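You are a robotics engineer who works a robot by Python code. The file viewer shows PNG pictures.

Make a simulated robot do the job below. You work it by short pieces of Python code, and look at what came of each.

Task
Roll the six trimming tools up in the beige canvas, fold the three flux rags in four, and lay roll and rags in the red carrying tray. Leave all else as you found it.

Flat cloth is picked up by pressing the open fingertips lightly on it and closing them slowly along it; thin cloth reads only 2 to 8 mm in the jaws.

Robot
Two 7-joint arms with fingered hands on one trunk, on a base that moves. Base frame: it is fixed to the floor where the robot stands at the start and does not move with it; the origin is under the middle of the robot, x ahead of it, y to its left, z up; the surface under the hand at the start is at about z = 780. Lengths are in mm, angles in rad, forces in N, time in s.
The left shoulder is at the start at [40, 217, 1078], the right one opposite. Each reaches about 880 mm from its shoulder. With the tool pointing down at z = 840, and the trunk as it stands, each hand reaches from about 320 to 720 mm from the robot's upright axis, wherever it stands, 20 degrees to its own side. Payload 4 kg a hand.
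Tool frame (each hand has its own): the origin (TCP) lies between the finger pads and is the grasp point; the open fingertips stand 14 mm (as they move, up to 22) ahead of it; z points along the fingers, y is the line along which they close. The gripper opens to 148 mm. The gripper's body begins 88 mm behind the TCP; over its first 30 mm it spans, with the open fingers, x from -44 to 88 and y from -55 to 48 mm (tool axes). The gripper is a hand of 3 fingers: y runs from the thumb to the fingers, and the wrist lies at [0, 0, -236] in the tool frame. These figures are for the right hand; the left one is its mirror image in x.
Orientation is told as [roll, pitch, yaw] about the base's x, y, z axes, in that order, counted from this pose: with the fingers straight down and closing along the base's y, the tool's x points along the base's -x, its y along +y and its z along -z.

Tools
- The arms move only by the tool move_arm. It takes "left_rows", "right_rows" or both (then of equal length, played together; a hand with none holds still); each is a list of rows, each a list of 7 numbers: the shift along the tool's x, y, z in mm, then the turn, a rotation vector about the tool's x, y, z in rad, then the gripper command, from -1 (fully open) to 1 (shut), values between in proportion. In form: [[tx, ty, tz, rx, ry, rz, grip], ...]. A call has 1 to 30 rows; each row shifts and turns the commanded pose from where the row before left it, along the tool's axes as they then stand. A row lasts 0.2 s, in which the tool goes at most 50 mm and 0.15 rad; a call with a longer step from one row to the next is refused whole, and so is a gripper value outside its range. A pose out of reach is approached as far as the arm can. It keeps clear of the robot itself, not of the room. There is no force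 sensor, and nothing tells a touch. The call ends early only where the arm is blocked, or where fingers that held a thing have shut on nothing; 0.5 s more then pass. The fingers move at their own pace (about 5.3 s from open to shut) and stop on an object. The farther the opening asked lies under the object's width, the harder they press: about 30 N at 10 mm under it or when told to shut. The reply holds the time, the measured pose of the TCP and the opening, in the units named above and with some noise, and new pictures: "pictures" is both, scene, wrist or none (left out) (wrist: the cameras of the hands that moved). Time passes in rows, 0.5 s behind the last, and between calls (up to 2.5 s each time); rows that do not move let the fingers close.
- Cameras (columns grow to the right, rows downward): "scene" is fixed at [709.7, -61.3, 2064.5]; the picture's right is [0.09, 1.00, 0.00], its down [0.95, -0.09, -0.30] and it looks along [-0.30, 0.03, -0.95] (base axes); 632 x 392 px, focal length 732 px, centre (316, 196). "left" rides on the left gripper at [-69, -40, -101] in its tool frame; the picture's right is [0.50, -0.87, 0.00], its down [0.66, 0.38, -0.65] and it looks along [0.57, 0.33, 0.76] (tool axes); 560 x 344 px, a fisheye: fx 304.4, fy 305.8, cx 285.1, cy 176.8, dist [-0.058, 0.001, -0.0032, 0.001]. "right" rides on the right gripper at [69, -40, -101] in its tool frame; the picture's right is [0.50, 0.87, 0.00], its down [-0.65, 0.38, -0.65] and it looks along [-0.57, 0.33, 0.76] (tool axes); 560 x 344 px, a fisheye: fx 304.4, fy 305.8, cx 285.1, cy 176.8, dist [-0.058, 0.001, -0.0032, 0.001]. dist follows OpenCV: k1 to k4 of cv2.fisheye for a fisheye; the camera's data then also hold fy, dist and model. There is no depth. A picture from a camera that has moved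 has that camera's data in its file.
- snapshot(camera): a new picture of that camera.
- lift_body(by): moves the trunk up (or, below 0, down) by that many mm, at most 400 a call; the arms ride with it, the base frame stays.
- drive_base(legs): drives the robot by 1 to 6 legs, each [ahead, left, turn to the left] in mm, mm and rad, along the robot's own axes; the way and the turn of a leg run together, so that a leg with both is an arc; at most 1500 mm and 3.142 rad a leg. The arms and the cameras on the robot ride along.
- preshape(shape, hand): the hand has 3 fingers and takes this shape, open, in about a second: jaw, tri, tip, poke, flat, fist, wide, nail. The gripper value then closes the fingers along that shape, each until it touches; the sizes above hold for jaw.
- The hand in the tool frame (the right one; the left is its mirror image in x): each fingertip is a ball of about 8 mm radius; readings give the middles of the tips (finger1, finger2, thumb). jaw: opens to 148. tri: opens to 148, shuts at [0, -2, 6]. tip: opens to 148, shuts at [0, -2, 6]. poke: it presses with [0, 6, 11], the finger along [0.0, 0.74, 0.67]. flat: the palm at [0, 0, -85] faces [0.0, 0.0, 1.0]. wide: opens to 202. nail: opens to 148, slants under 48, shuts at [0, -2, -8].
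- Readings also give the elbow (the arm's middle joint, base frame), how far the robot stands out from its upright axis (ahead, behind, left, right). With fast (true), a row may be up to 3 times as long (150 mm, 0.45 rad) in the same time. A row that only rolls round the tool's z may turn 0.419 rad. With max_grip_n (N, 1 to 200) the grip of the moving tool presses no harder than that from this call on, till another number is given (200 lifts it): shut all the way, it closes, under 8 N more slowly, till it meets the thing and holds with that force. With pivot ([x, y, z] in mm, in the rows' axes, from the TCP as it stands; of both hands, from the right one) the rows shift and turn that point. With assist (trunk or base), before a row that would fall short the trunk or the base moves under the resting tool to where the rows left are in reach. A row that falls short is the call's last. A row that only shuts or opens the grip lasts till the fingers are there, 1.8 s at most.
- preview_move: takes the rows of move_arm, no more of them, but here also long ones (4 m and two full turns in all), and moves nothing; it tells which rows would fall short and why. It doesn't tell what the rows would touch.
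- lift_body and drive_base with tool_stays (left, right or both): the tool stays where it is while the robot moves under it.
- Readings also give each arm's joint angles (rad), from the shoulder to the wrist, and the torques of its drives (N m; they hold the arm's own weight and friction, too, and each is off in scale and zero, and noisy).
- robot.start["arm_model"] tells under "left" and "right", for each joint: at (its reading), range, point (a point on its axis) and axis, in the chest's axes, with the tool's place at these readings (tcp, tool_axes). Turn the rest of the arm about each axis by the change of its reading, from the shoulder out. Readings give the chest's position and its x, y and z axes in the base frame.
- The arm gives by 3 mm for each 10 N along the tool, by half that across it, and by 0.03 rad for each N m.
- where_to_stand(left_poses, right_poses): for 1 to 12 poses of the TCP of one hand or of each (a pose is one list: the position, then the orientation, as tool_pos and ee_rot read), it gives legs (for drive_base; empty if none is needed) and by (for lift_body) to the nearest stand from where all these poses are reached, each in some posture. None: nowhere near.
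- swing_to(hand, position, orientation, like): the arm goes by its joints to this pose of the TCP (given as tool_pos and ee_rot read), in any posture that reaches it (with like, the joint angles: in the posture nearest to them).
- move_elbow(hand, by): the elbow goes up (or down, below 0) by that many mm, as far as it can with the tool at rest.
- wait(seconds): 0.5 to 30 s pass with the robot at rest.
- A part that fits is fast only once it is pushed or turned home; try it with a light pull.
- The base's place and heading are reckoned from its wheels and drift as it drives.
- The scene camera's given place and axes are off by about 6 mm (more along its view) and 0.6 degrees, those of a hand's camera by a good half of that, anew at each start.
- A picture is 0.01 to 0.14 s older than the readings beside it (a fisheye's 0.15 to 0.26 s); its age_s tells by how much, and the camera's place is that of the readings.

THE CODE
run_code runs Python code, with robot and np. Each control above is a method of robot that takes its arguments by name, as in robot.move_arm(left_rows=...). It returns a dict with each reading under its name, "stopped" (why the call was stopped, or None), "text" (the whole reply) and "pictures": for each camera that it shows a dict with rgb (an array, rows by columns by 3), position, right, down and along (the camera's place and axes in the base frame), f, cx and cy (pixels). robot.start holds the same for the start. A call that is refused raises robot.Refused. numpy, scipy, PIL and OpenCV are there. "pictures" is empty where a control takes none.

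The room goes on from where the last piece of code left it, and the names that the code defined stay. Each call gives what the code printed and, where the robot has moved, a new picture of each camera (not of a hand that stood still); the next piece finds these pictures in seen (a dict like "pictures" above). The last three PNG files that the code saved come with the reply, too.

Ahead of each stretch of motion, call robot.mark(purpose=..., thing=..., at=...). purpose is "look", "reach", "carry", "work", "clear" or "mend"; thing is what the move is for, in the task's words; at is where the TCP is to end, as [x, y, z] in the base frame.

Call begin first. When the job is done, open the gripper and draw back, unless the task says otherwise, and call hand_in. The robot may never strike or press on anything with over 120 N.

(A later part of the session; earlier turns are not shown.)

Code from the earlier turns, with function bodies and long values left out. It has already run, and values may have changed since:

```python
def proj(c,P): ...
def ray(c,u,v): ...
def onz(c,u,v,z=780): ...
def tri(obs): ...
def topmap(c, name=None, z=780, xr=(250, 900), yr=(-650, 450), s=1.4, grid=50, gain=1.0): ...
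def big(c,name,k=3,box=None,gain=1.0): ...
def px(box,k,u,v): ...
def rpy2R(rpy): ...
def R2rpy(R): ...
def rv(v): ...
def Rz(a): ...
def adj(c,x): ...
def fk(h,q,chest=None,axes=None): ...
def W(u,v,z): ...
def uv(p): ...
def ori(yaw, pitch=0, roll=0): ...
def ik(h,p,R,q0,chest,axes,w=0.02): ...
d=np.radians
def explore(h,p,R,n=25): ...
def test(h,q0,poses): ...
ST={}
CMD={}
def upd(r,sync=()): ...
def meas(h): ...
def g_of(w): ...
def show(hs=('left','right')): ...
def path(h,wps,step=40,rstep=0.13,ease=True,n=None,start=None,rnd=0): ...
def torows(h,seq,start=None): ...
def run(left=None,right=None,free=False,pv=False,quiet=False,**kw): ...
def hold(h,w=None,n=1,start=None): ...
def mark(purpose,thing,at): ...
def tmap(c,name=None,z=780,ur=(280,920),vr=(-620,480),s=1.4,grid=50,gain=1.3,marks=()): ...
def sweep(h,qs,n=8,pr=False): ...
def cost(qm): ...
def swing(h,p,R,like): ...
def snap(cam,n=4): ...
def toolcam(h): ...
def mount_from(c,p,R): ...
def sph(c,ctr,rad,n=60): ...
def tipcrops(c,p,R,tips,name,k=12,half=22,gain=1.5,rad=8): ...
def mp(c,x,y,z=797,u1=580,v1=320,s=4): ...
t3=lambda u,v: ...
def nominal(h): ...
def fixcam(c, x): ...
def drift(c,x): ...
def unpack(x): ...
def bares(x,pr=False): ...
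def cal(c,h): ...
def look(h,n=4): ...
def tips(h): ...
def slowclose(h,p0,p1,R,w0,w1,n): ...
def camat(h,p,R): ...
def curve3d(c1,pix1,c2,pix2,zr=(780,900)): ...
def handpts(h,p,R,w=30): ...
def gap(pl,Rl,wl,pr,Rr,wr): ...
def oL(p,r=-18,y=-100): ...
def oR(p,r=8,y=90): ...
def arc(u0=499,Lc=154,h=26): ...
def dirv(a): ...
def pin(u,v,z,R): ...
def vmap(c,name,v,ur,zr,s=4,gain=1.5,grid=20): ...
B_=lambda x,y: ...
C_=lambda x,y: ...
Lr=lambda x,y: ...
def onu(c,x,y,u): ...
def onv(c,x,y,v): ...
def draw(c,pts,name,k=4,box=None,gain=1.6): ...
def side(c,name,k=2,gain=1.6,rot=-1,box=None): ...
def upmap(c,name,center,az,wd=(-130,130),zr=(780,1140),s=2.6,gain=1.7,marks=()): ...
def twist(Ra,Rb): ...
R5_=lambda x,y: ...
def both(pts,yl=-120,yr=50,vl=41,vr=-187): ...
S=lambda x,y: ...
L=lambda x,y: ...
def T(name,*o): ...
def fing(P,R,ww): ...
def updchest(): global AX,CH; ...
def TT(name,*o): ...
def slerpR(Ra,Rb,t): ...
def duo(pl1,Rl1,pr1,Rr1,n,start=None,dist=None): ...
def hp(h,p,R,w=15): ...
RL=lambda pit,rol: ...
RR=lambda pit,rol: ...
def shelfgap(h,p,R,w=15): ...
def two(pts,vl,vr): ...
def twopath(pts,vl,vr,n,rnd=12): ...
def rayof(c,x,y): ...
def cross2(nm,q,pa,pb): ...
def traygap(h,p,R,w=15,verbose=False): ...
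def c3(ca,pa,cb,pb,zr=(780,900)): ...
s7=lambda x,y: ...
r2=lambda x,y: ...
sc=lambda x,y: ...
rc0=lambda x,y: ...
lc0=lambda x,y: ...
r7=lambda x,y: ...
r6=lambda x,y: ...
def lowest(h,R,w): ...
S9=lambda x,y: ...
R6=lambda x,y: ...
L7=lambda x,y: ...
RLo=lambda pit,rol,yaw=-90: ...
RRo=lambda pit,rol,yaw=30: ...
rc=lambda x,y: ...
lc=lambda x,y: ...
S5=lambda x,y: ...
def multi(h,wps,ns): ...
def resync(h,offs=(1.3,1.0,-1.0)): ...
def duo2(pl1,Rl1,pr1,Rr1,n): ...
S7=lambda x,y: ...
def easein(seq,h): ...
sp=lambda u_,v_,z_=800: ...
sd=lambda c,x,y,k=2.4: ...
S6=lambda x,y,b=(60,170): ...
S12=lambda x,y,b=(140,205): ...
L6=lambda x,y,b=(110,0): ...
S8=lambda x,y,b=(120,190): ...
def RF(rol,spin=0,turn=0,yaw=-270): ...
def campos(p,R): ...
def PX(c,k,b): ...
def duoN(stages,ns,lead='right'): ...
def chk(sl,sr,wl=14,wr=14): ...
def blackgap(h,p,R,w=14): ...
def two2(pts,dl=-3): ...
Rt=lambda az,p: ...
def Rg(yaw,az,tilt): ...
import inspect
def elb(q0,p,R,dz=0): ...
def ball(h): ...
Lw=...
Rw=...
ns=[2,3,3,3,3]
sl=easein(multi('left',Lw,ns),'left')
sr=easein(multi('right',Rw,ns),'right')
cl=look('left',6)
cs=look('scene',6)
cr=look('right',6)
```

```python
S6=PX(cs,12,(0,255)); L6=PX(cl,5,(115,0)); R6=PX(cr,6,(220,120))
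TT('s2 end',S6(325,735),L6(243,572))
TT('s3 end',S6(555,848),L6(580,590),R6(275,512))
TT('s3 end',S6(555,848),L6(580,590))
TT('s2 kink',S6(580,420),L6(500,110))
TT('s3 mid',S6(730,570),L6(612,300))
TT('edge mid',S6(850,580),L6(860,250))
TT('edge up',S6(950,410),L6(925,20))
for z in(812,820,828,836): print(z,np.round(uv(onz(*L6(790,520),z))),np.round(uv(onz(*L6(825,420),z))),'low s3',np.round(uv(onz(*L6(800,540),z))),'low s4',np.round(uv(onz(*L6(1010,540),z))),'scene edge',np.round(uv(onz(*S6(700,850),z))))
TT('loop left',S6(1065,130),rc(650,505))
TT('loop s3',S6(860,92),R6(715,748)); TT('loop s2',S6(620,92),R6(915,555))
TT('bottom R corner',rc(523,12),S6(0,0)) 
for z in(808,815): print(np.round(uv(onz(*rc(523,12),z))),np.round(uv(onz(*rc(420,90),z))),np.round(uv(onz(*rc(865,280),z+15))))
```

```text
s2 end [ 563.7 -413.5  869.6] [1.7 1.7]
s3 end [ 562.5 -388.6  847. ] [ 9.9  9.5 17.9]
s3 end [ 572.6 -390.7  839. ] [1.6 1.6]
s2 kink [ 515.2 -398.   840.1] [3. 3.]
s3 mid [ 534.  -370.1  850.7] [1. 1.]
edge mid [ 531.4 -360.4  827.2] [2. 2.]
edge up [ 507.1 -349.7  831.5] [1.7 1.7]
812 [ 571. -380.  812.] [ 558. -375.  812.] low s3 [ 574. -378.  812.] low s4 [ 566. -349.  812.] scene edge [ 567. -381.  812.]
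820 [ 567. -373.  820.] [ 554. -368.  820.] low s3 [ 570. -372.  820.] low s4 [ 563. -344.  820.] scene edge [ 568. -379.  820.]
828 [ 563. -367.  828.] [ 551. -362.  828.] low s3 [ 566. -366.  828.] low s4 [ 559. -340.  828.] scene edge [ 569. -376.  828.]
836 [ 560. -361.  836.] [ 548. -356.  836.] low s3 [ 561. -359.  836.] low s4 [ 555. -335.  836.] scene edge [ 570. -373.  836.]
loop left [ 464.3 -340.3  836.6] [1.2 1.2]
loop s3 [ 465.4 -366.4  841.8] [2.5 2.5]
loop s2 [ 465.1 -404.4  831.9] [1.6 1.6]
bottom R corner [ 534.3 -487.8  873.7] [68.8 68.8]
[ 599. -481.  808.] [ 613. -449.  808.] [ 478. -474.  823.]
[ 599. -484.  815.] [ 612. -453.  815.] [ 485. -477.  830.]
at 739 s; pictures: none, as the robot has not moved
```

```python
Rr2=RR(-6,10)
a=multi('right',[(W(563,-456,851),Rr2)],[3]); a+=hold('right',30,1,start=a[-1])
a+=path('right',[(W(570,-460,868),RR(0,12),30),(W(560,-490,905),RR(12,20),34),(W(515,-540,935),RR(12,28),40)],n=10,start=a[-1],rnd=0.7)
Rlh=RLo(6,-14,-120)
b=multi('left',[(W(568,-328,872),RL(-3,-36))],[3]); b=[(p,R,g_of(40)) for p,R,g in b]; b+=hold('left',40,1,start=b[-1])
b+=path('left',[(W(545,-335,892),RLo(4,-28,-138),42),(W(540,-355,897),Rlh,42)],n=10,start=b[-1],rnd=0.7)
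chk(b,a,42,30); fing(*b[-1][:2],42)
print([shelfgap('right',*s[:2],30) for s in a],[shelfgap('left',*s[:2],42) for s in b])
test('left',ST['left_joint angles'],[('h',)+b[-1][:2],('p',W(555,-375,832),Rlh)])
```

```text
dist [113, 119, 126, 126, 125, 127, 131, 137, 142, 149, 157, 168, 181, 186]
gap 44.1 shelf 45 26 tray 26 43 low 838 834
left 14 max step 8.2 0.073
right 14 max step 20.6 0.067
every row is in reach

   f1 [ 566. -342.  890.]
   f2 [ 541. -385.  898.]
   th [ 516. -343.  885.]
[31, 32, 34, 34, 29, 26, 26, 32, 42, 55, 61, 71, 82, 87] [59, 56, 54, 54, 51, 48, 47, 48, 48, 48, 47, 46, 46, 45]
h                      [ 1.82 -0.08 -1.84  1.19  2.28 -1.35  1.08] err 0.0 0.0 elbow [ 391.  -50. 1160.] wrist [ 515. -298. 1124.]
p                      [ 1.69 -0.16 -1.87  1.04  2.2  -1.29  1.  ] err 0.0 0.0 elbow [ 393.  -80. 1110.] wrist [ 530. -318. 1059.]
at 739 s; pictures: scene
```

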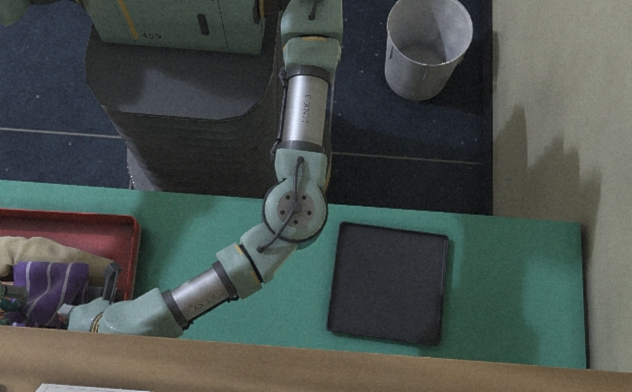

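```python
mark('clear','purple flux rag',a[-1][0])
r=run(left=b,right=a)
cl=look('left',5); cs=look('scene',4); cr=look('right',5)
big(cs,'s.png',6,(0,180,180,340),1.5); big(cl,'l.png',2,None,1.8); big(cr,'r.png',2,None,1.6)
```

```text
left uvz [ 540.  -353.9  897. ] meas-cmd [-0.   1.1  0. ] drot [ 0.004  0.002 -0.   ] w 43.4 q [ 1.84 -0.05 -1.84  1.24  2.27 -1.34  1.1 ] elbow [ 392.  -45. 1166.]
right uvz [ 516.2 -537.9  936.2] meas-cmd [1.2 2.1 1.2] drot [0.001 0.001 0.001] w 41.0 q [ 2.05  1.13 -2.03  1.68 -1.4   1.32  0.09] elbow [ 203. -749. 1149.]
t 743.1 stopped None chest [   5. -215. 1077.]
at 743 s; pictures: scene, right, left, s.png, l.png, r.png
```

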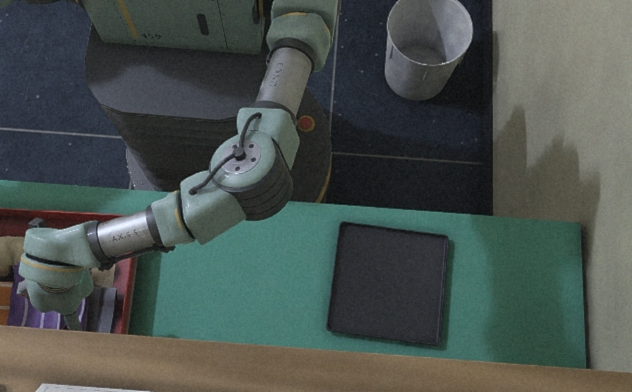

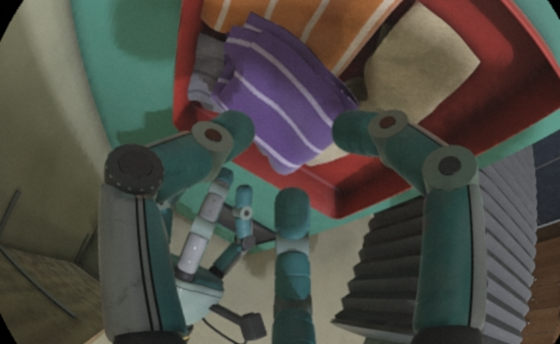

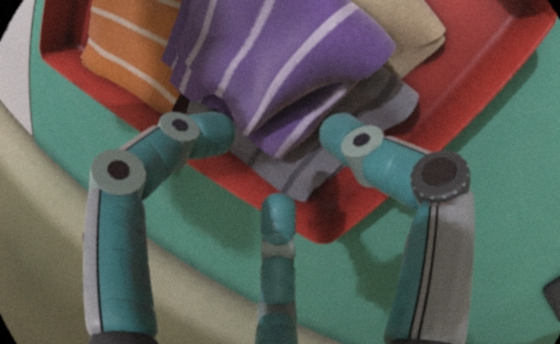

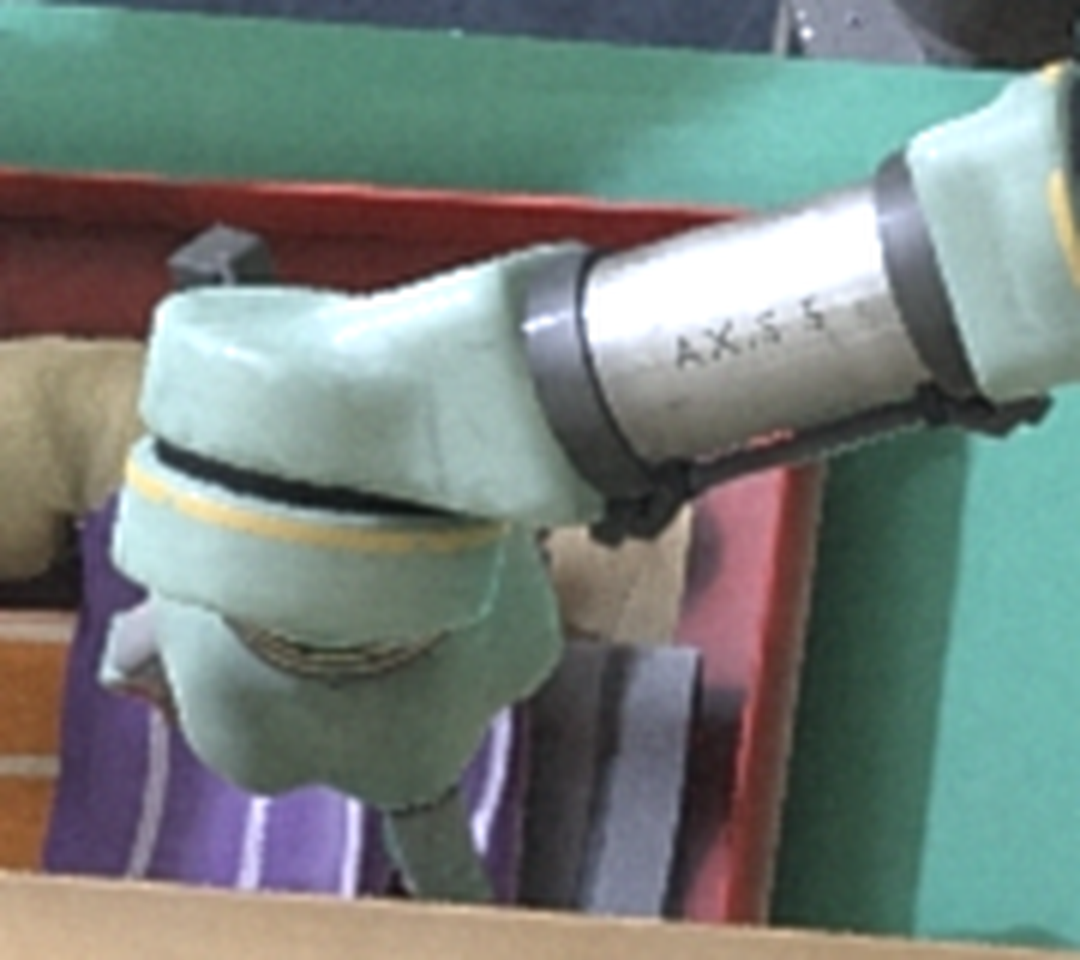

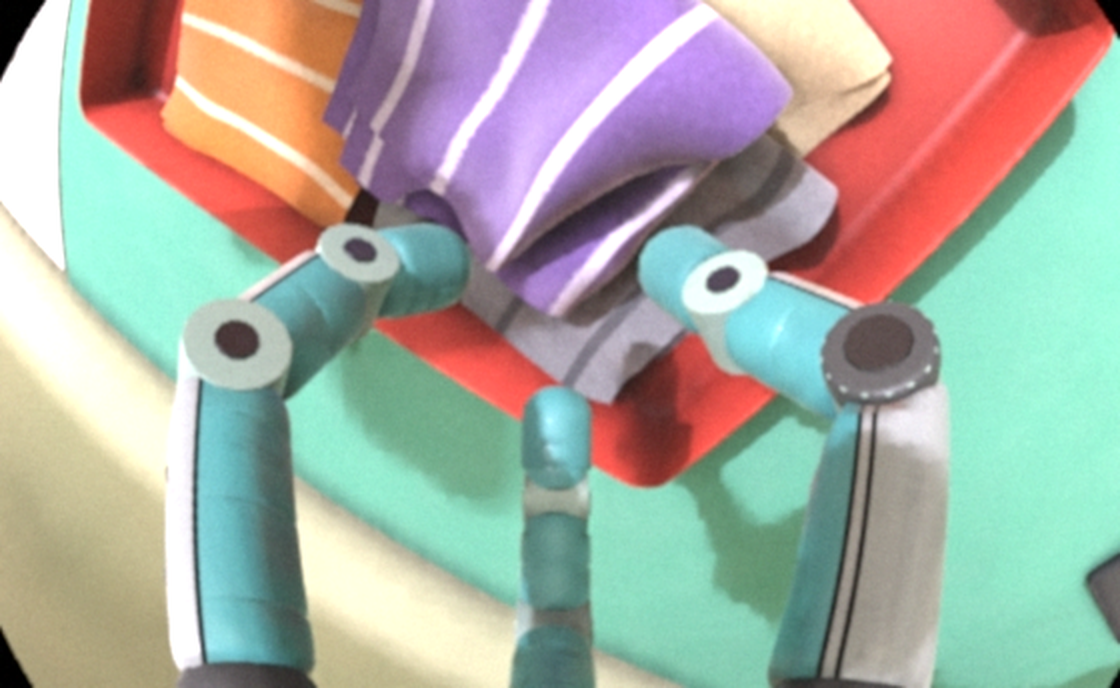

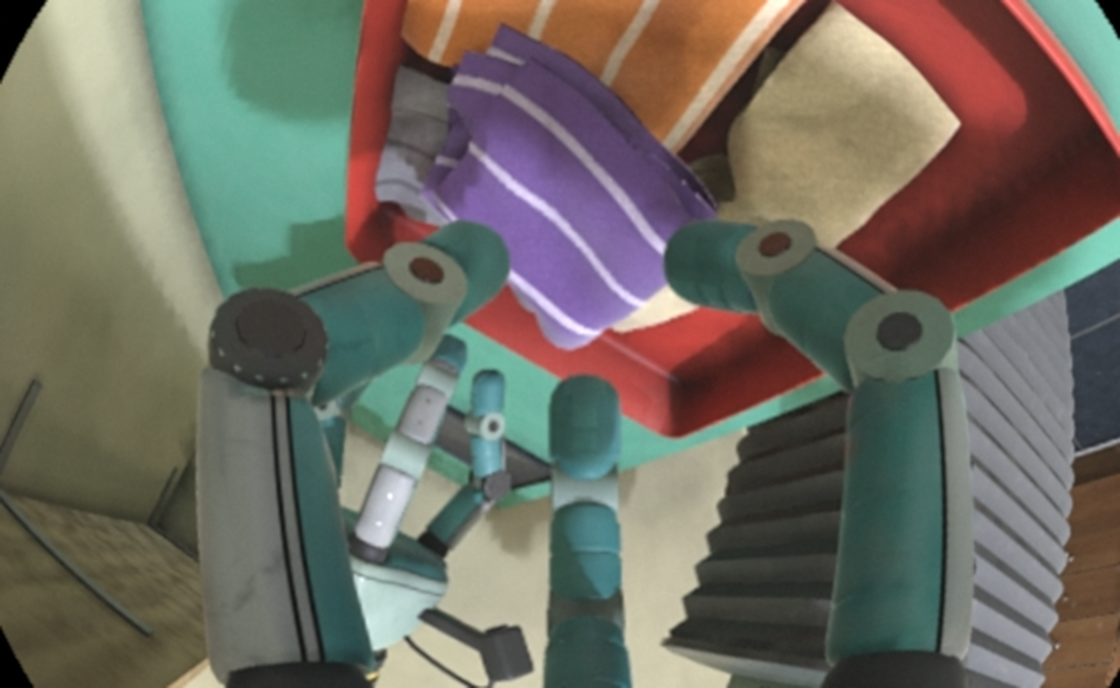

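```python
big(cl,'l.png',4,(150,0,430,210),1.3); big(cr,'r.png',5,(185,0,385,185),1.3)
tmap(cl,'s.png',z=825,ur=(440,660),vr=(-520,-270),s=3.6,grid=25,gain=1.3)
```

```text
at 743 s; pictures: l.png, r.png, s.png
```

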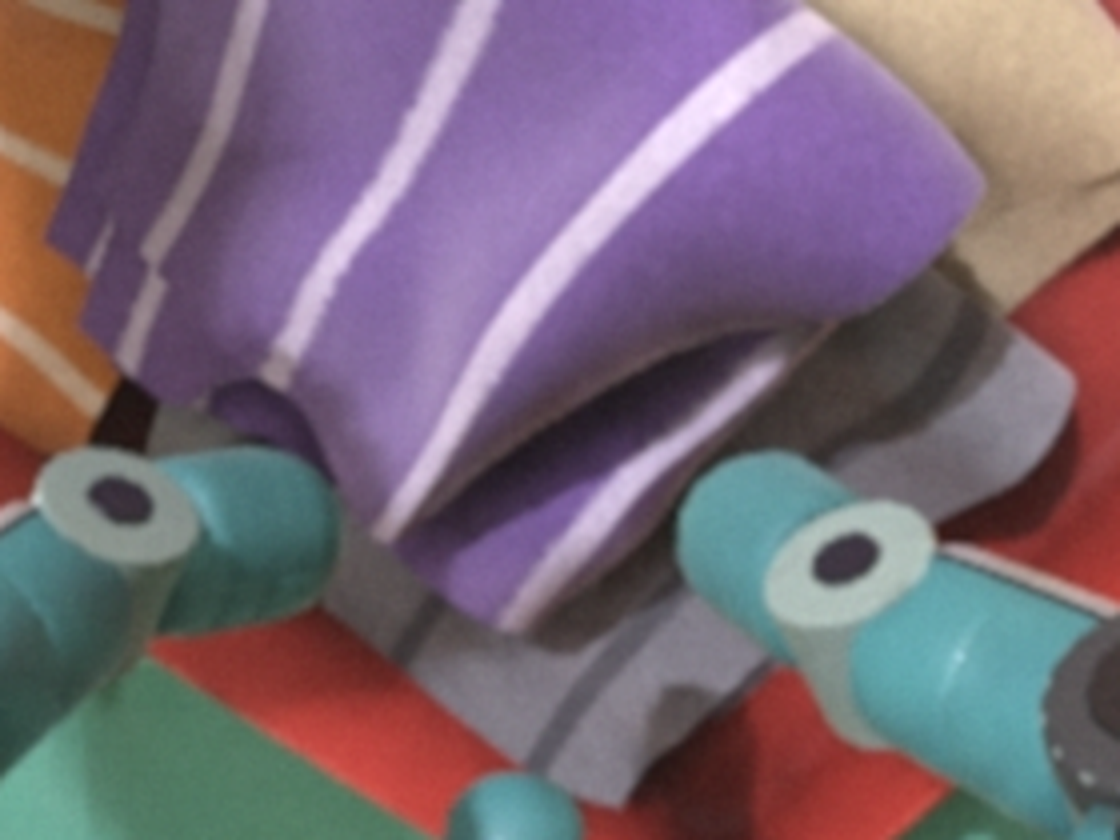

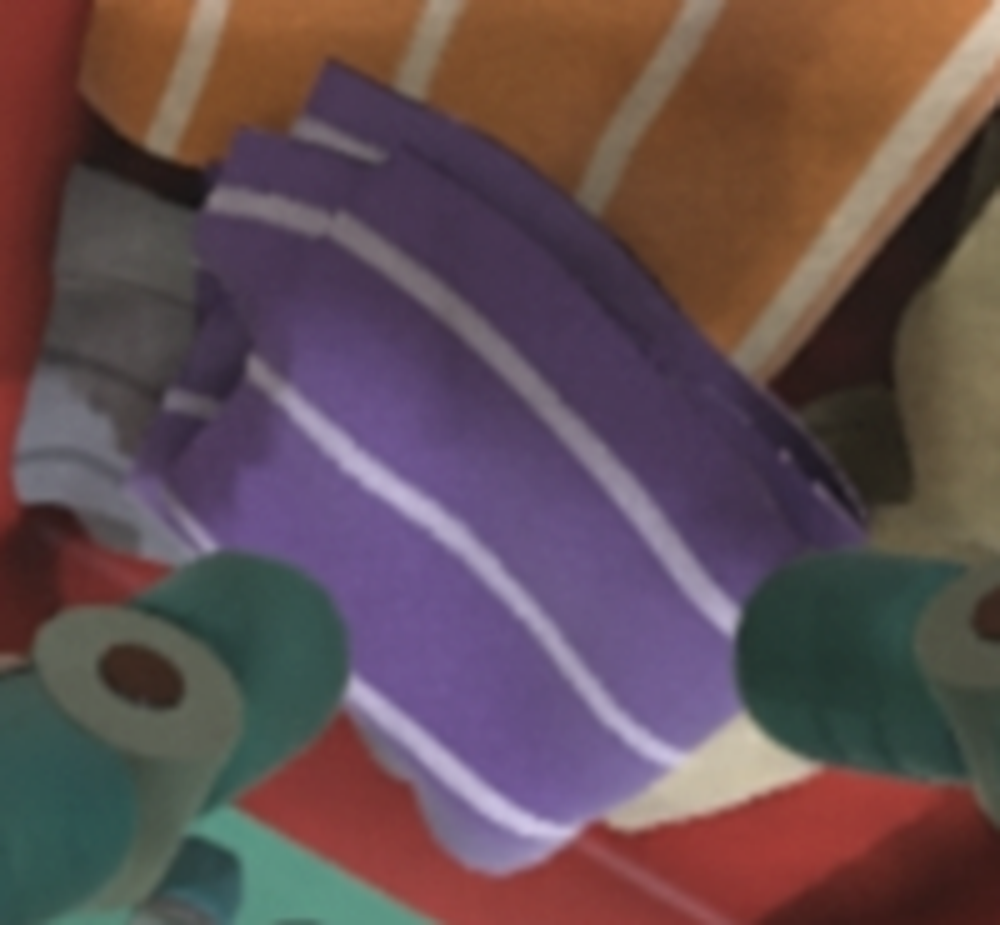

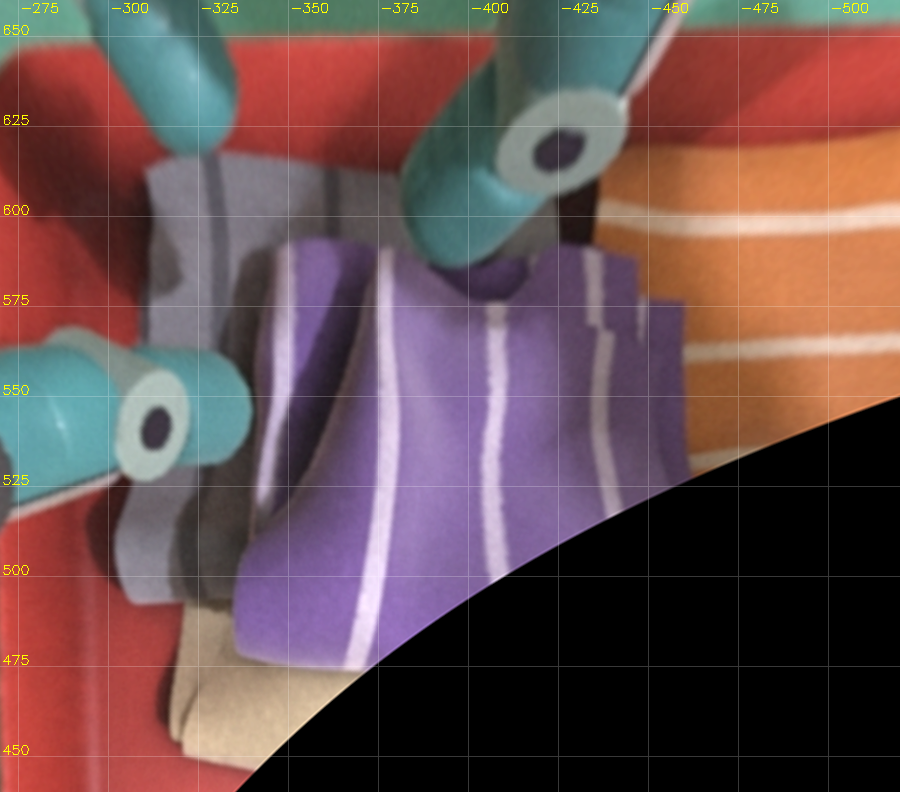

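```python
L7=PX(cl,4,(150,0)); R7=PX(cr,5,(185,0)); S7=PX(cs,6,(0,180))
P2=TT('s2 end',L7(275,385),R7(252,362))
TT('s1 outer end',L7(150,255),R7(335,222))
TT('s1 inner end',L7(125,372),R7(208,200))
TT('inner corner',L7(80,325),R7(238,128))
TT('lower corner',L7(47,243),R7(330,60))
TT('s3 loop',L7(820,20),R7(570,830))
TT('low s4 end',L7(512,628),rc(186,155)[:0] or R7(140,478))
for z in(815,822,830,838): print(z,'s3 end',np.round(uv(onz(*L7(385,540),z))),'edge',np.round(uv(onz(*R7(175,465),z))),'s3 at scene',np.round(uv(onz(*S7(352,890),z))), 'left side',np.round(uv(onz(*L7(560,420),z))))
# draw the rays of s3 end in the right picture
draw(cr,[(str(z),onz(*L7(385,540),z)) for z in(810,820,830,840)]+[('m%d'%z,onz(*L7(330,480),z)) for z in(820,830,840,850)],'r.png',10,(195,50,275,130),1.6)
draw(cl,[(str(z),onz(*S7(352,885),z)) for z in(820,830,840,850)],'l.png',6,(190,60,350,180),1.3)
```

```text
s2 end [ 586.9 -411.   807.6] [0.6 0.6]
s1 outer end [ 583.7 -449.1  798.7] [0.1 0.1]
s1 inner end [ 607.7 -442.4  803.4] [0.3 0.3]
inner corner [ 608.1 -458.5  798.4] [0. 0.]
lower corner [ 599.1 -477.1  791. ] [0.7 0.7]
s3 loop [ 475.4 -367.4  836.4] [2.3 2.3]
low s4 end [ 604.9 -346.8  804.3] [1.8 1.8]
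815 s3 end [ 598. -377.  815.] edge [ 593. -377.  815.] s3 at scene [ 572. -379.  815.] left side [ 556. -363.  815.]
822 s3 end [ 593. -376.  822.] edge [ 591. -387.  822.] s3 at scene [ 572. -377.  822.] left side [ 552. -363.  822.]
830 s3 end [ 586. -376.  830.] edge [ 588. -399.  830.] s3 at scene [ 573. -374.  830.] left side [ 548. -363.  830.]
838 s3 end [ 580. -376.  838.] edge [ 586. -411.  838.] s3 at scene [ 574. -371.  838.] left side [ 544. -364.  838.]
at 743 s; pictures: r.png, l.png
```

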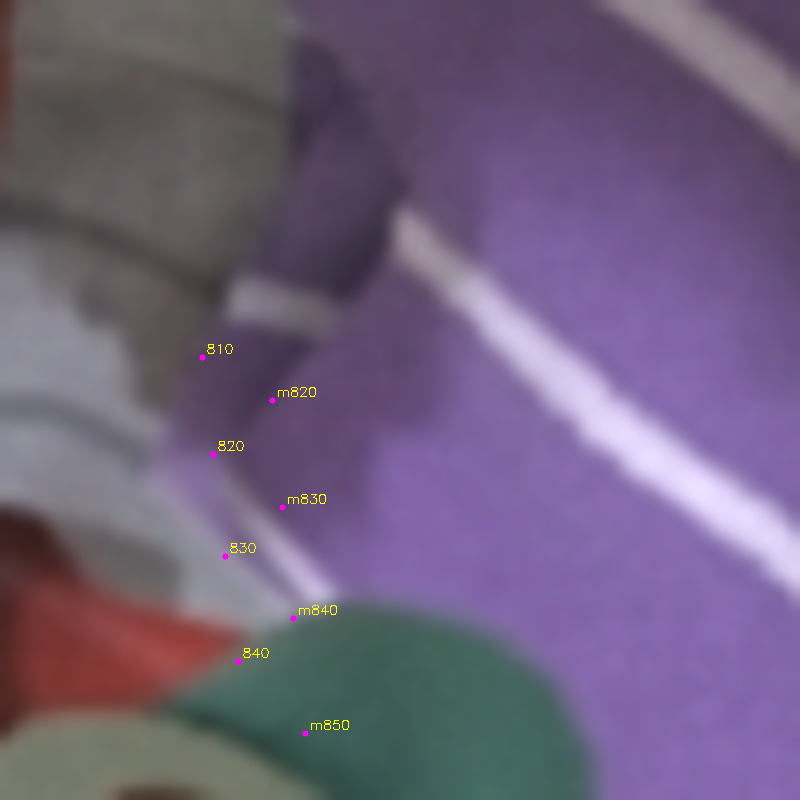

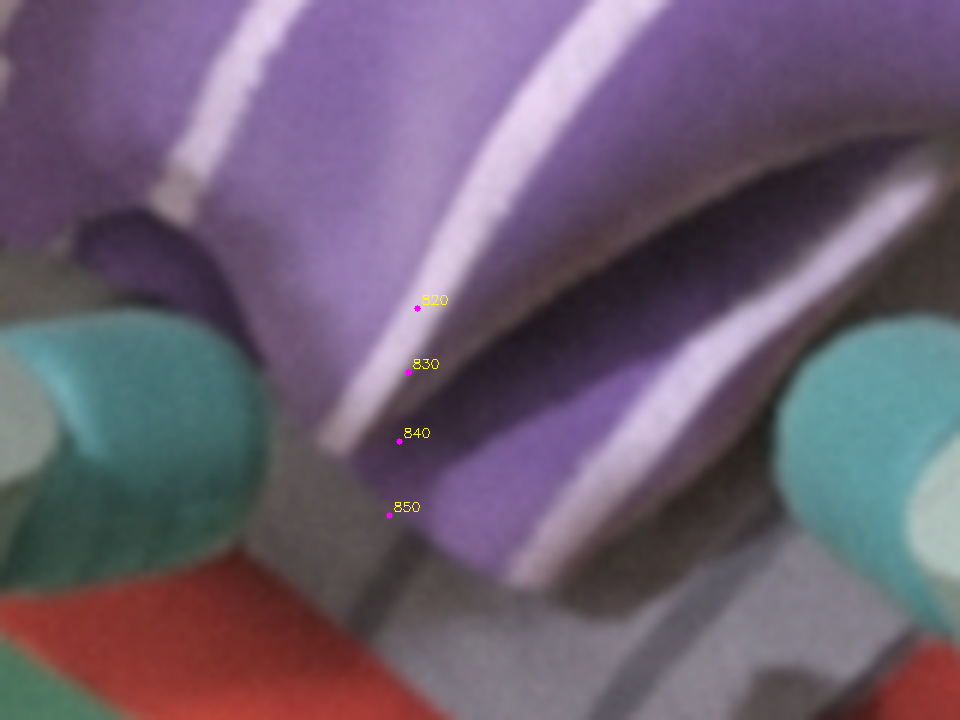

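```python
Rf=Rz(d(8))@RR(4,6)
fing(W(575,-374,826),Rf,42)
print(shelfgap('right',W(575,-374,826),Rf,42),traygap('right',W(575,-374,826),Rf,42))
for z_,ro,v_,pi in((860,20,-368,6),(860,40,-355,6),(835,42,-350,4)): print(shelfgap('right',W(578,v_,z_),RR(pi,ro),14),traygap('right',W(578,v_,z_),RR(pi,ro),30))
Pl=W(540,-225,895); Rl=RL(8,-34)
b=path('left',[(W(538,-300,905),RLo(7,-24,-135),50),(Pl,Rl,60)],n=10,rnd=1)
Ph=W(568,-378,872); Rh=Rz(d(8))@RR(12,10)
a=path('right',[(W(535,-470,915),RR(14,20),42),(Ph,Rh,42)],n=11,rnd=1)
b+=[b[-1]]
chk(b,a,60,42); print([shelfgap('right',*s[:2],42) for s in a]); print(gap(Pl,Rl,60,W(578,-350,835),RR(4,42),30),gap(Pl,Rl,60,W(575,-374,826),Rf,42))
test('right',ST['right_joint angles'],[('h',Ph,Rh),('p',W(575,-374,826),Rf),('e',W(578,-350,835),RR(4,42))])
```

```text
f1 [ 564. -400.  816.]
   f2 [ 558. -350.  822.]
   th [ 604. -370.  822.]
62 (19, 807)
48 (37, 837)
85 (37, 833)
110 (22, 808)
dist [183, 176, 170, 166, 163, 162, 162, 164, 165, 159, 153]
gap 66.7 shelf 47 52 tray 43 51 low 860 850
left 11 max step 16.9 0.066
right 11 max step 18.2 0.04
every row is in reach

[85, 83, 81, 79, 75, 69, 64, 59, 56, 53, 52]
(np.float64(71.1), (np.int64(7), np.int64(17))) (np.float64(69.5), (np.int64(7), np.int64(17)))
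h                      [ 1.91  0.62 -2.06  1.64 -1.65  1.18  0.47] err 0.0 0.0 elbow [ 336. -618. 1171.] wrist [ 525. -424. 1099.]
p                      [ 1.83  0.49 -2.1   1.44 -1.59  1.28  0.33] err 0.0 0.0 elbow [ 364. -577. 1150.] wrist [ 562. -401. 1060.]
e                      [ 1.54  0.74 -1.75  1.39 -1.2   1.08  0.11] err 0.0 0.0 elbow [ 328. -650. 1065.] wrist [ 562. -507. 1010.]
at 743 s; pictures: scene
```

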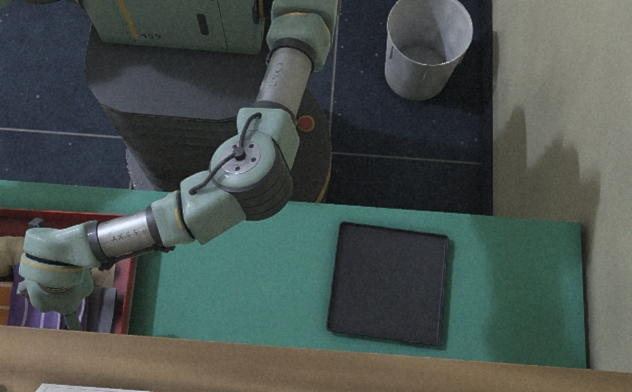

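```python
cl7,cr7=cl,cr
mark('mend','purple flux rag',Ph)
r=run(left=b,right=a)
cl=look('left',6); cs=look('scene',4); cr=look('right',6)
big(cs,'s.png',10,(0,245,130,335),1.5); big(cl,'l.png',2,None,1.5); big(cr,'r.png',2,None,1.6)
```

```text
left uvz [ 539.6 -223.4  894.6] meas-cmd [-0.4  1.6 -0.4] drot [-0.    -0.003 -0.001] w 60.3 q [ 1.63  0.51 -1.61  1.71  1.99 -1.1   0.47] elbow [ 373.  156. 1097.]
right uvz [ 569.  -376.2  873. ] meas-cmd [1.  1.8 1. ] drot [-0.     0.005 -0.001] w 43.0 q [ 1.95  0.61 -2.1   1.66 -1.62  1.16  0.5 ] elbow [ 337. -617. 1181.]
t 746.4 stopped None chest [   5. -213. 1079.]
at 746 s; pictures: scene, right, left, s.png, l.png, r.png
```

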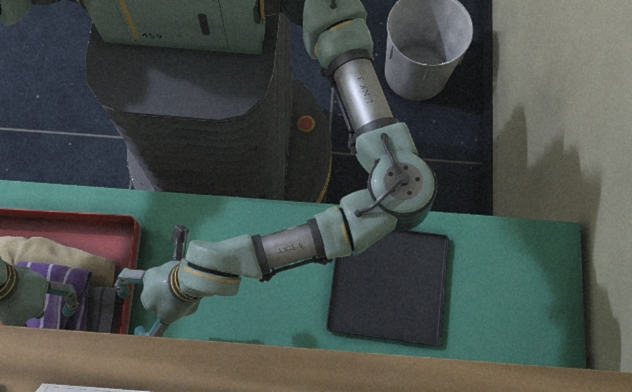

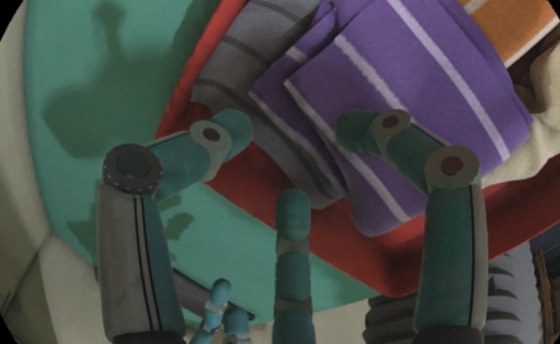

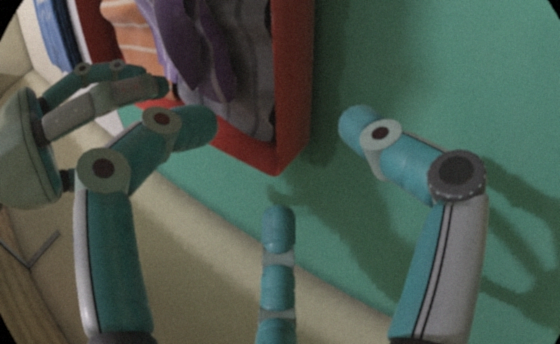

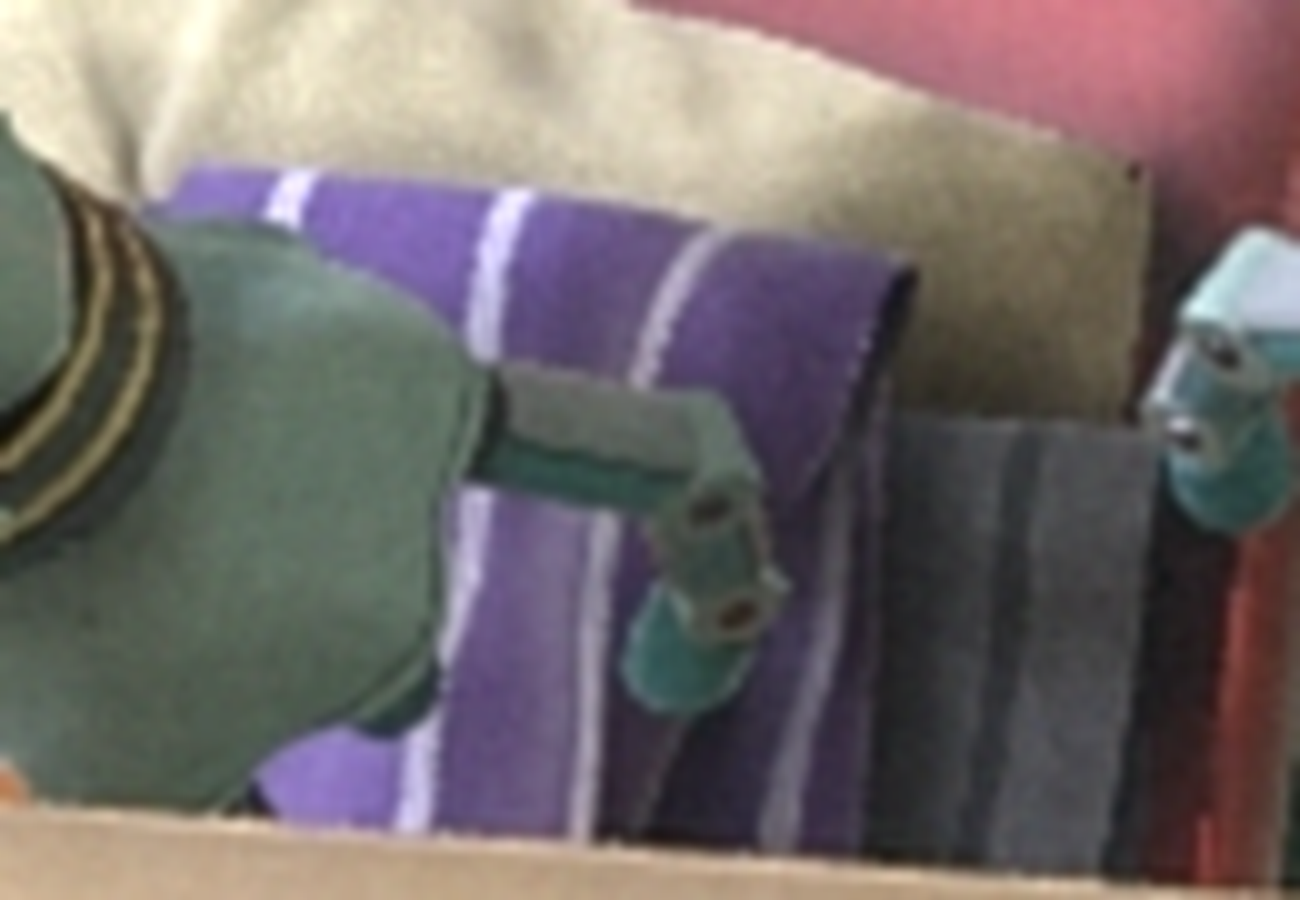

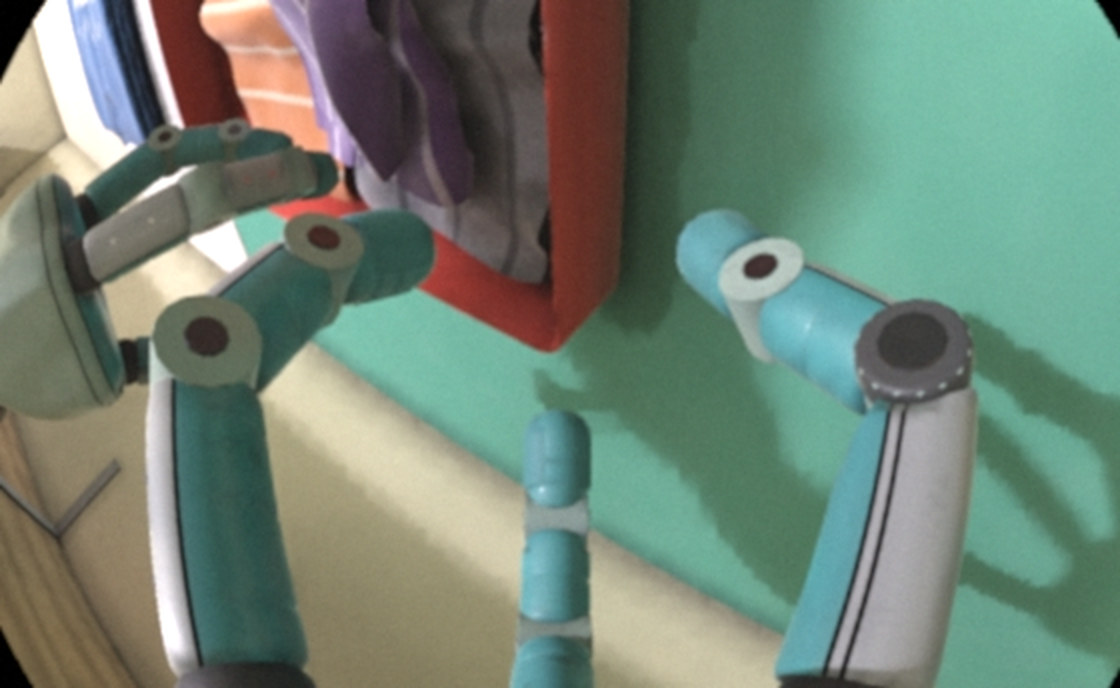

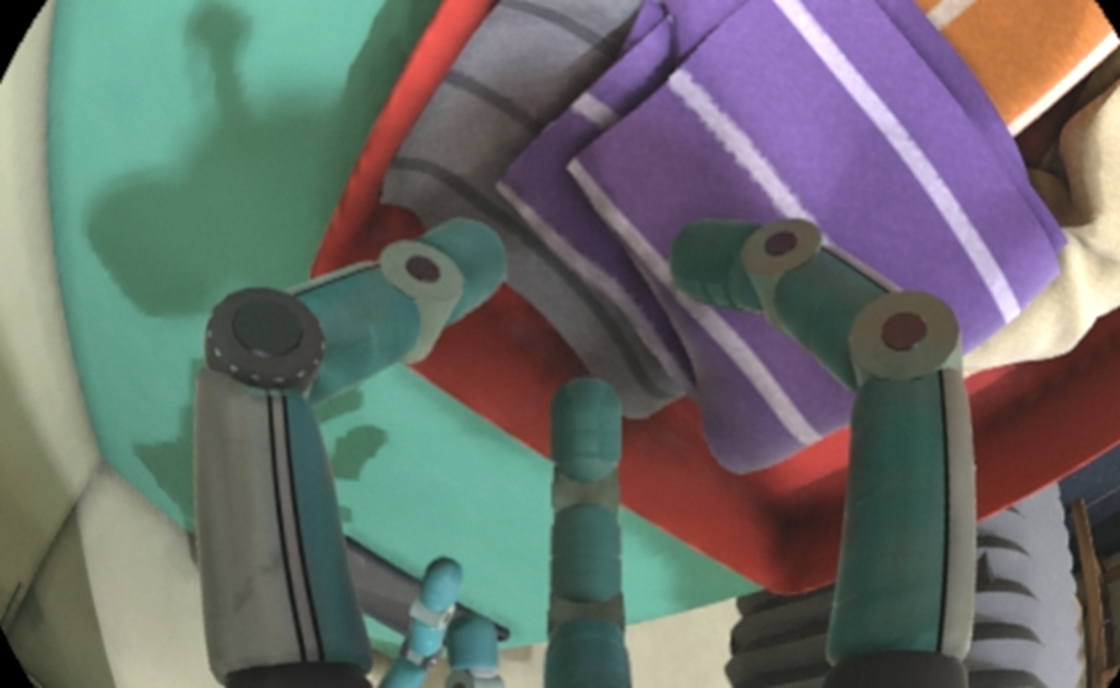

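```python
big(cl,'l.png',8,(130,0,260,125),2.2); big(cr,'r.png',6,(230,0,390,200),1.4)
R8=PX(cr,2,(0,0)); L7=PX(cl7,4,(150,0)); R7=PX(cr7,5,(185,0)); S8=PX(cs,10,(0,245))
TT('s2 end RR',R8(680,78),R7(252,362)); TT('s2 end RL',R8(680,78),L7(275,385))
TT('s3 end RL',R8(573,166),L7(385,540)); TT('s3 end RL2',R8(573,166),lc(385,181))
TT('low s4 end RL',R8(502,186),L7(512,628)); TT('low s4 end RL2',R8(502,186),lc(442,205))
TT('low s3 end RR',R8(578,100),R7(168,400))
TT('s3 loop',R8(812,442),S8(722,232)); TT('s2 loop',R8(850,430),S8(515,192)); TT('s1 loop',R8(1012,317),S8(300,172))
for h in('left','right'): print(np.round(uv(campos(h,*meas(h)))) if callable(campos) else '')
```

```text
s2 end RR [ 585.2 -411.4  808.1] [1.2 1.2]
s2 end RL [ 584.9 -410.9  810.8] [0.9 0.9]
s3 end RL [ 590.5 -376.5  824.5] [0.3 0.3]
s3 end RL2 [ 590.5 -374.5  820.9] [0.5 0.5]
low s4 end RL [ 602.  -347.2  810.5] [0.2 0.2]
low s4 end RL2 [ 601.7 -347.8  810.9] [0.1 0.1]
low s3 end RR [ 600.9 -385.7  807.4] [0.2 0.2]
s3 loop [ 473.3 -365.7  836.4] [2.1 2.1]
s2 loop [ 477.5 -391.2  851.6] [9. 9.]
s1 loop [ 464.8 -444.9  823.4] [1.1 1.1]
Traceback (most recent call last):
  File "code390", line 8, in <module>
    for h in('left','right'): print(np.round(uv(campos(h,*meas(h)))) if callable(campos) else '')
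                                                ~~~~~~^^^^^^^^^^^^
TypeError: campos() takes 2 positional arguments but 3 were given
at 746 s; pictures: l.png, r.png
```

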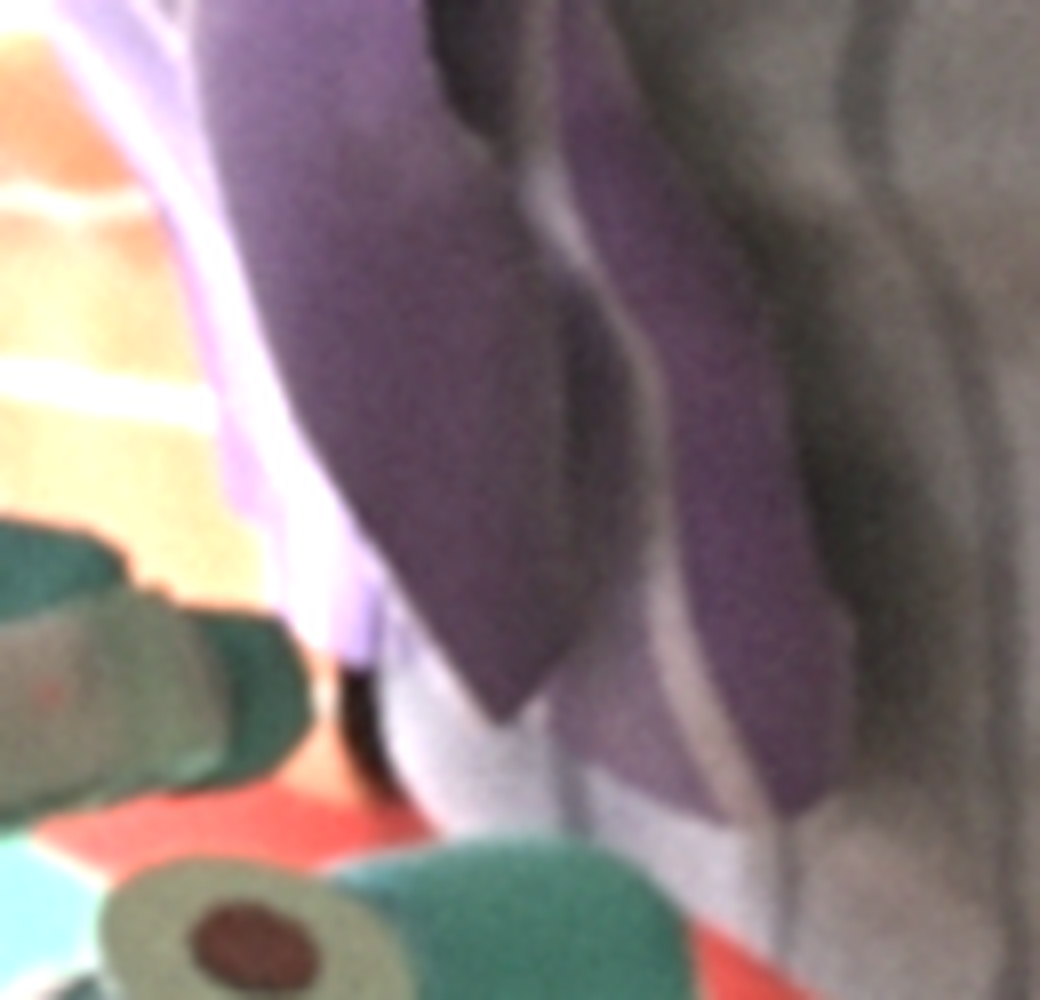

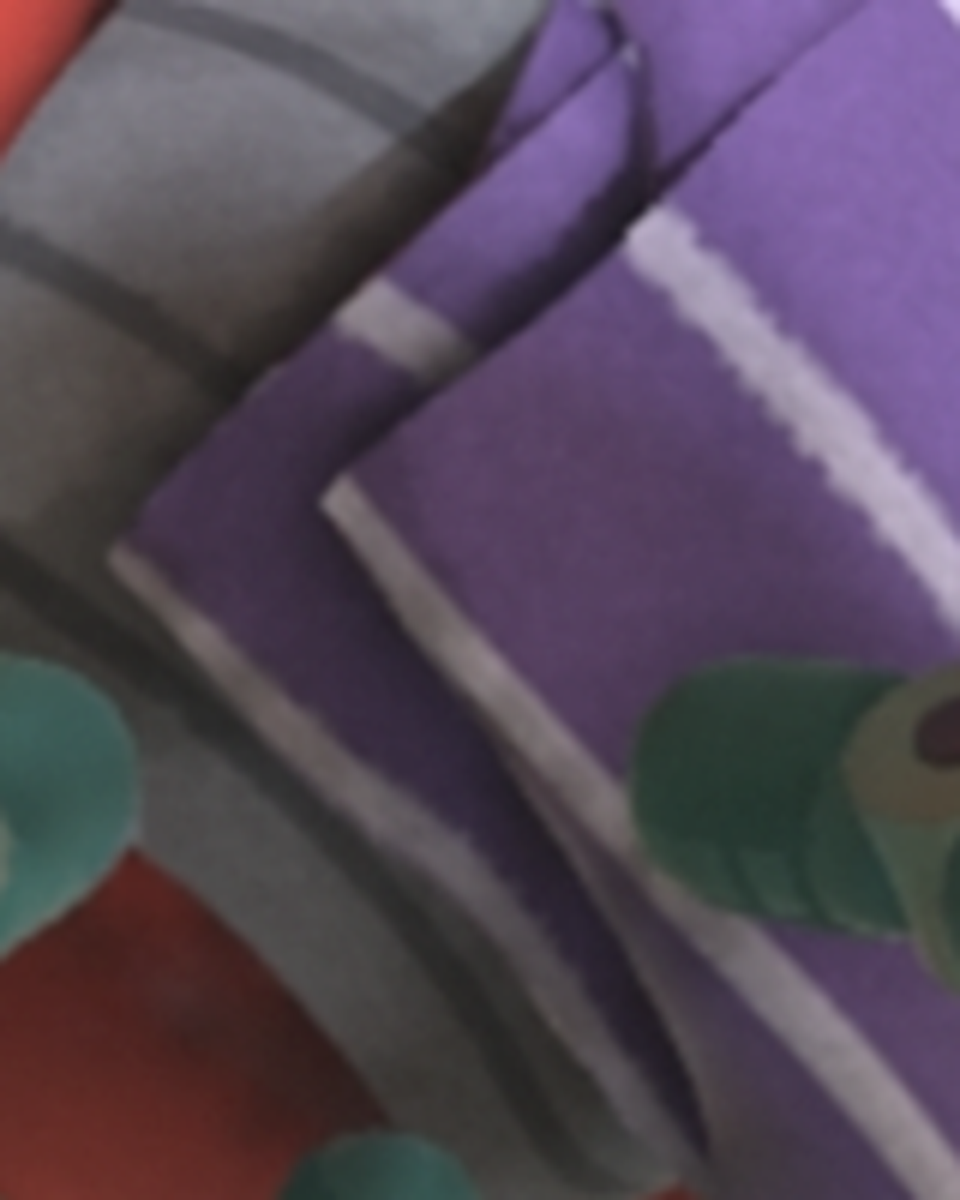

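```python
def curve(fa,A,fb,B):
    B=np.array(B,float); Bs=np.concatenate([np.linspace(B[i],B[i+1],25) for i in range(len(B)-1)])
    for a_ in A:
        rs=[tri([fa(*a_),fb(*b_)]) for b_ in Bs]; k=int(np.argmin([np.sum(r_[1]) for r_ in rs]))
        print('  ',np.round(uv(rs[k][0]),1),np.round(rs[k][1],1))
R9=PX(cr,6,(230,0)); L9=PX(cl,8,(130,0))
print('s3'); curve(R9,[(340,495),(430,615),(520,725),(600,815),(760,985),(900,1140)],L7,[(385,540),(430,470),(480,375),(520,310),(600,210),(700,115),(820,20)])
print('s3 b'); curve(R9,[(340,495),(430,615),(520,725),(600,815),(760,985)],L9,[(500,722),(380,560),(310,440),(240,280),(205,130),(190,0)])
print('s2'); curve(R9,[(655,225),(750,350),(850,480),(940,590)],L7,[(275,385),(320,285),(380,200),(430,100),(485,0)])
print('low s4'); curve(R9,[(120,555),(250,700),(380,810),(450,870),(560,1020)],L7,[(512,628),(570,540),(630,480),(700,420),(780,350)])
print('wall foot'); 
for xy in[(560,670),(600,590),(640,500),(580,420),(560,280)]: print(xy,[np.round(uv(onz(*L9(*xy),z))) for z in(803,810)])
```

```text
s3
   [ 590.4 -376.3  823. ] [0. 0.]
   [ 577.9 -376.1  829.7] [0.1 0.1]
   [ 565.9 -375.9  833.9] [0.1 0.1]
   [ 556.  -376.3  837.6] [0.1 0.1]
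   [ 536.2 -377.2  843.4] [0. 0.]
   [ 515.9 -376.3  846.3] [0. 0.]
s3 b
   [ 590.1 -375.1  820.8] [0.1 0.1]
   [ 577.2 -374.3  826.4] [0. 0.]
   [ 565.4 -374.1  831.3] [0.2 0.2]
   [ 555.  -374.5  834.8] [0.1 0.1]
   [ 534.3 -375.   840. ] [0.1 0.1]
s2
   [ 584.9 -411.   807.2] [0. 0.]
   [ 571.8 -410.   813.8] [0.1 0.1]
   [ 558.7 -409.2  820.2] [0.1 0.1]
   [ 545.5 -407.9  820.6] [0.1 0.1]
low s4
   [ 602.5 -346.9  810.1] [0. 0.]
   [ 582.9 -348.7  818.8] [0.1 0.1]
   [ 565.7 -349.1  820.7] [0. 0.]
   [ 555.5 -347.9  819.6] [0. 0.]
   [ 537.2 -346.3  826.1] [0.1 0.1]
wall foot
(560, 670) [array([ 596., -384.,  803.]), array([ 590., -375.,  810.])]
(600, 590) [array([ 582., -374.,  803.]), array([ 576., -365.,  810.])]
(640, 500) [array([ 567., -364.,  803.]), array([ 562., -356.,  810.])]
(580, 420) [array([ 558., -373.,  803.]), array([ 554., -364.,  810.])]
(560, 280) [array([ 540., -373.,  803.]), array([ 536., -364.,  810.])]
at 746 s; pictures: none, as the robot has not moved
```

```python
Rf=RRo(-5,2,60) if 'yaw' in inspect.signature(RRo).parameters else None
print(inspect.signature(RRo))
p0=W(571,-384,835); p1=W(571,-381,830)
fing(p0,Rf,44); fing(p1,Rf,14)
print(shelfgap('right',p0,Rf,44),traygap('right',p0,Rf,44),gap(*CMD['left'],60,p0,Rf,44))
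Rf2=RRo(-2,32,60); p2=W(571,-375,855)
fing(p2,Rf2,14); print(shelfgap('right',p2,Rf2,14),traygap('right',W(571,-378,834),Rf2,30))
o_=W(1,1.8,1)
a=path('right',[(W(570,-383,858)-o_,RRo(0,4,68),44),(p0-o_,Rf,44)],n=8,rnd=0.8)
chk(hold('left',n=len(a)),a,60,44)
test('right',ST['right_joint angles'],[('p',p0,Rf),('e',p2,Rf2)])
```

```text
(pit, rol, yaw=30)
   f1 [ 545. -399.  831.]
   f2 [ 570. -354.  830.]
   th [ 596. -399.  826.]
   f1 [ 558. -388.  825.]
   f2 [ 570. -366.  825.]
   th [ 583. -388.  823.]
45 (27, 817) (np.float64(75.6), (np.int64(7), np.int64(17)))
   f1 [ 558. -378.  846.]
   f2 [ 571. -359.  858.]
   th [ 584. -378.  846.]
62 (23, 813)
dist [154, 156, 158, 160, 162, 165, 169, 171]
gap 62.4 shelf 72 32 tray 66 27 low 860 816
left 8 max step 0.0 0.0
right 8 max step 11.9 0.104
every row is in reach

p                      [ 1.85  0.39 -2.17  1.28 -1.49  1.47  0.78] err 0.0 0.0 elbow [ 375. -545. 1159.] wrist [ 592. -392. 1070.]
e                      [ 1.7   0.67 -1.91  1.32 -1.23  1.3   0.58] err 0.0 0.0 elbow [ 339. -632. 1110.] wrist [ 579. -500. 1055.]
at 746 s; pictures: scene
```

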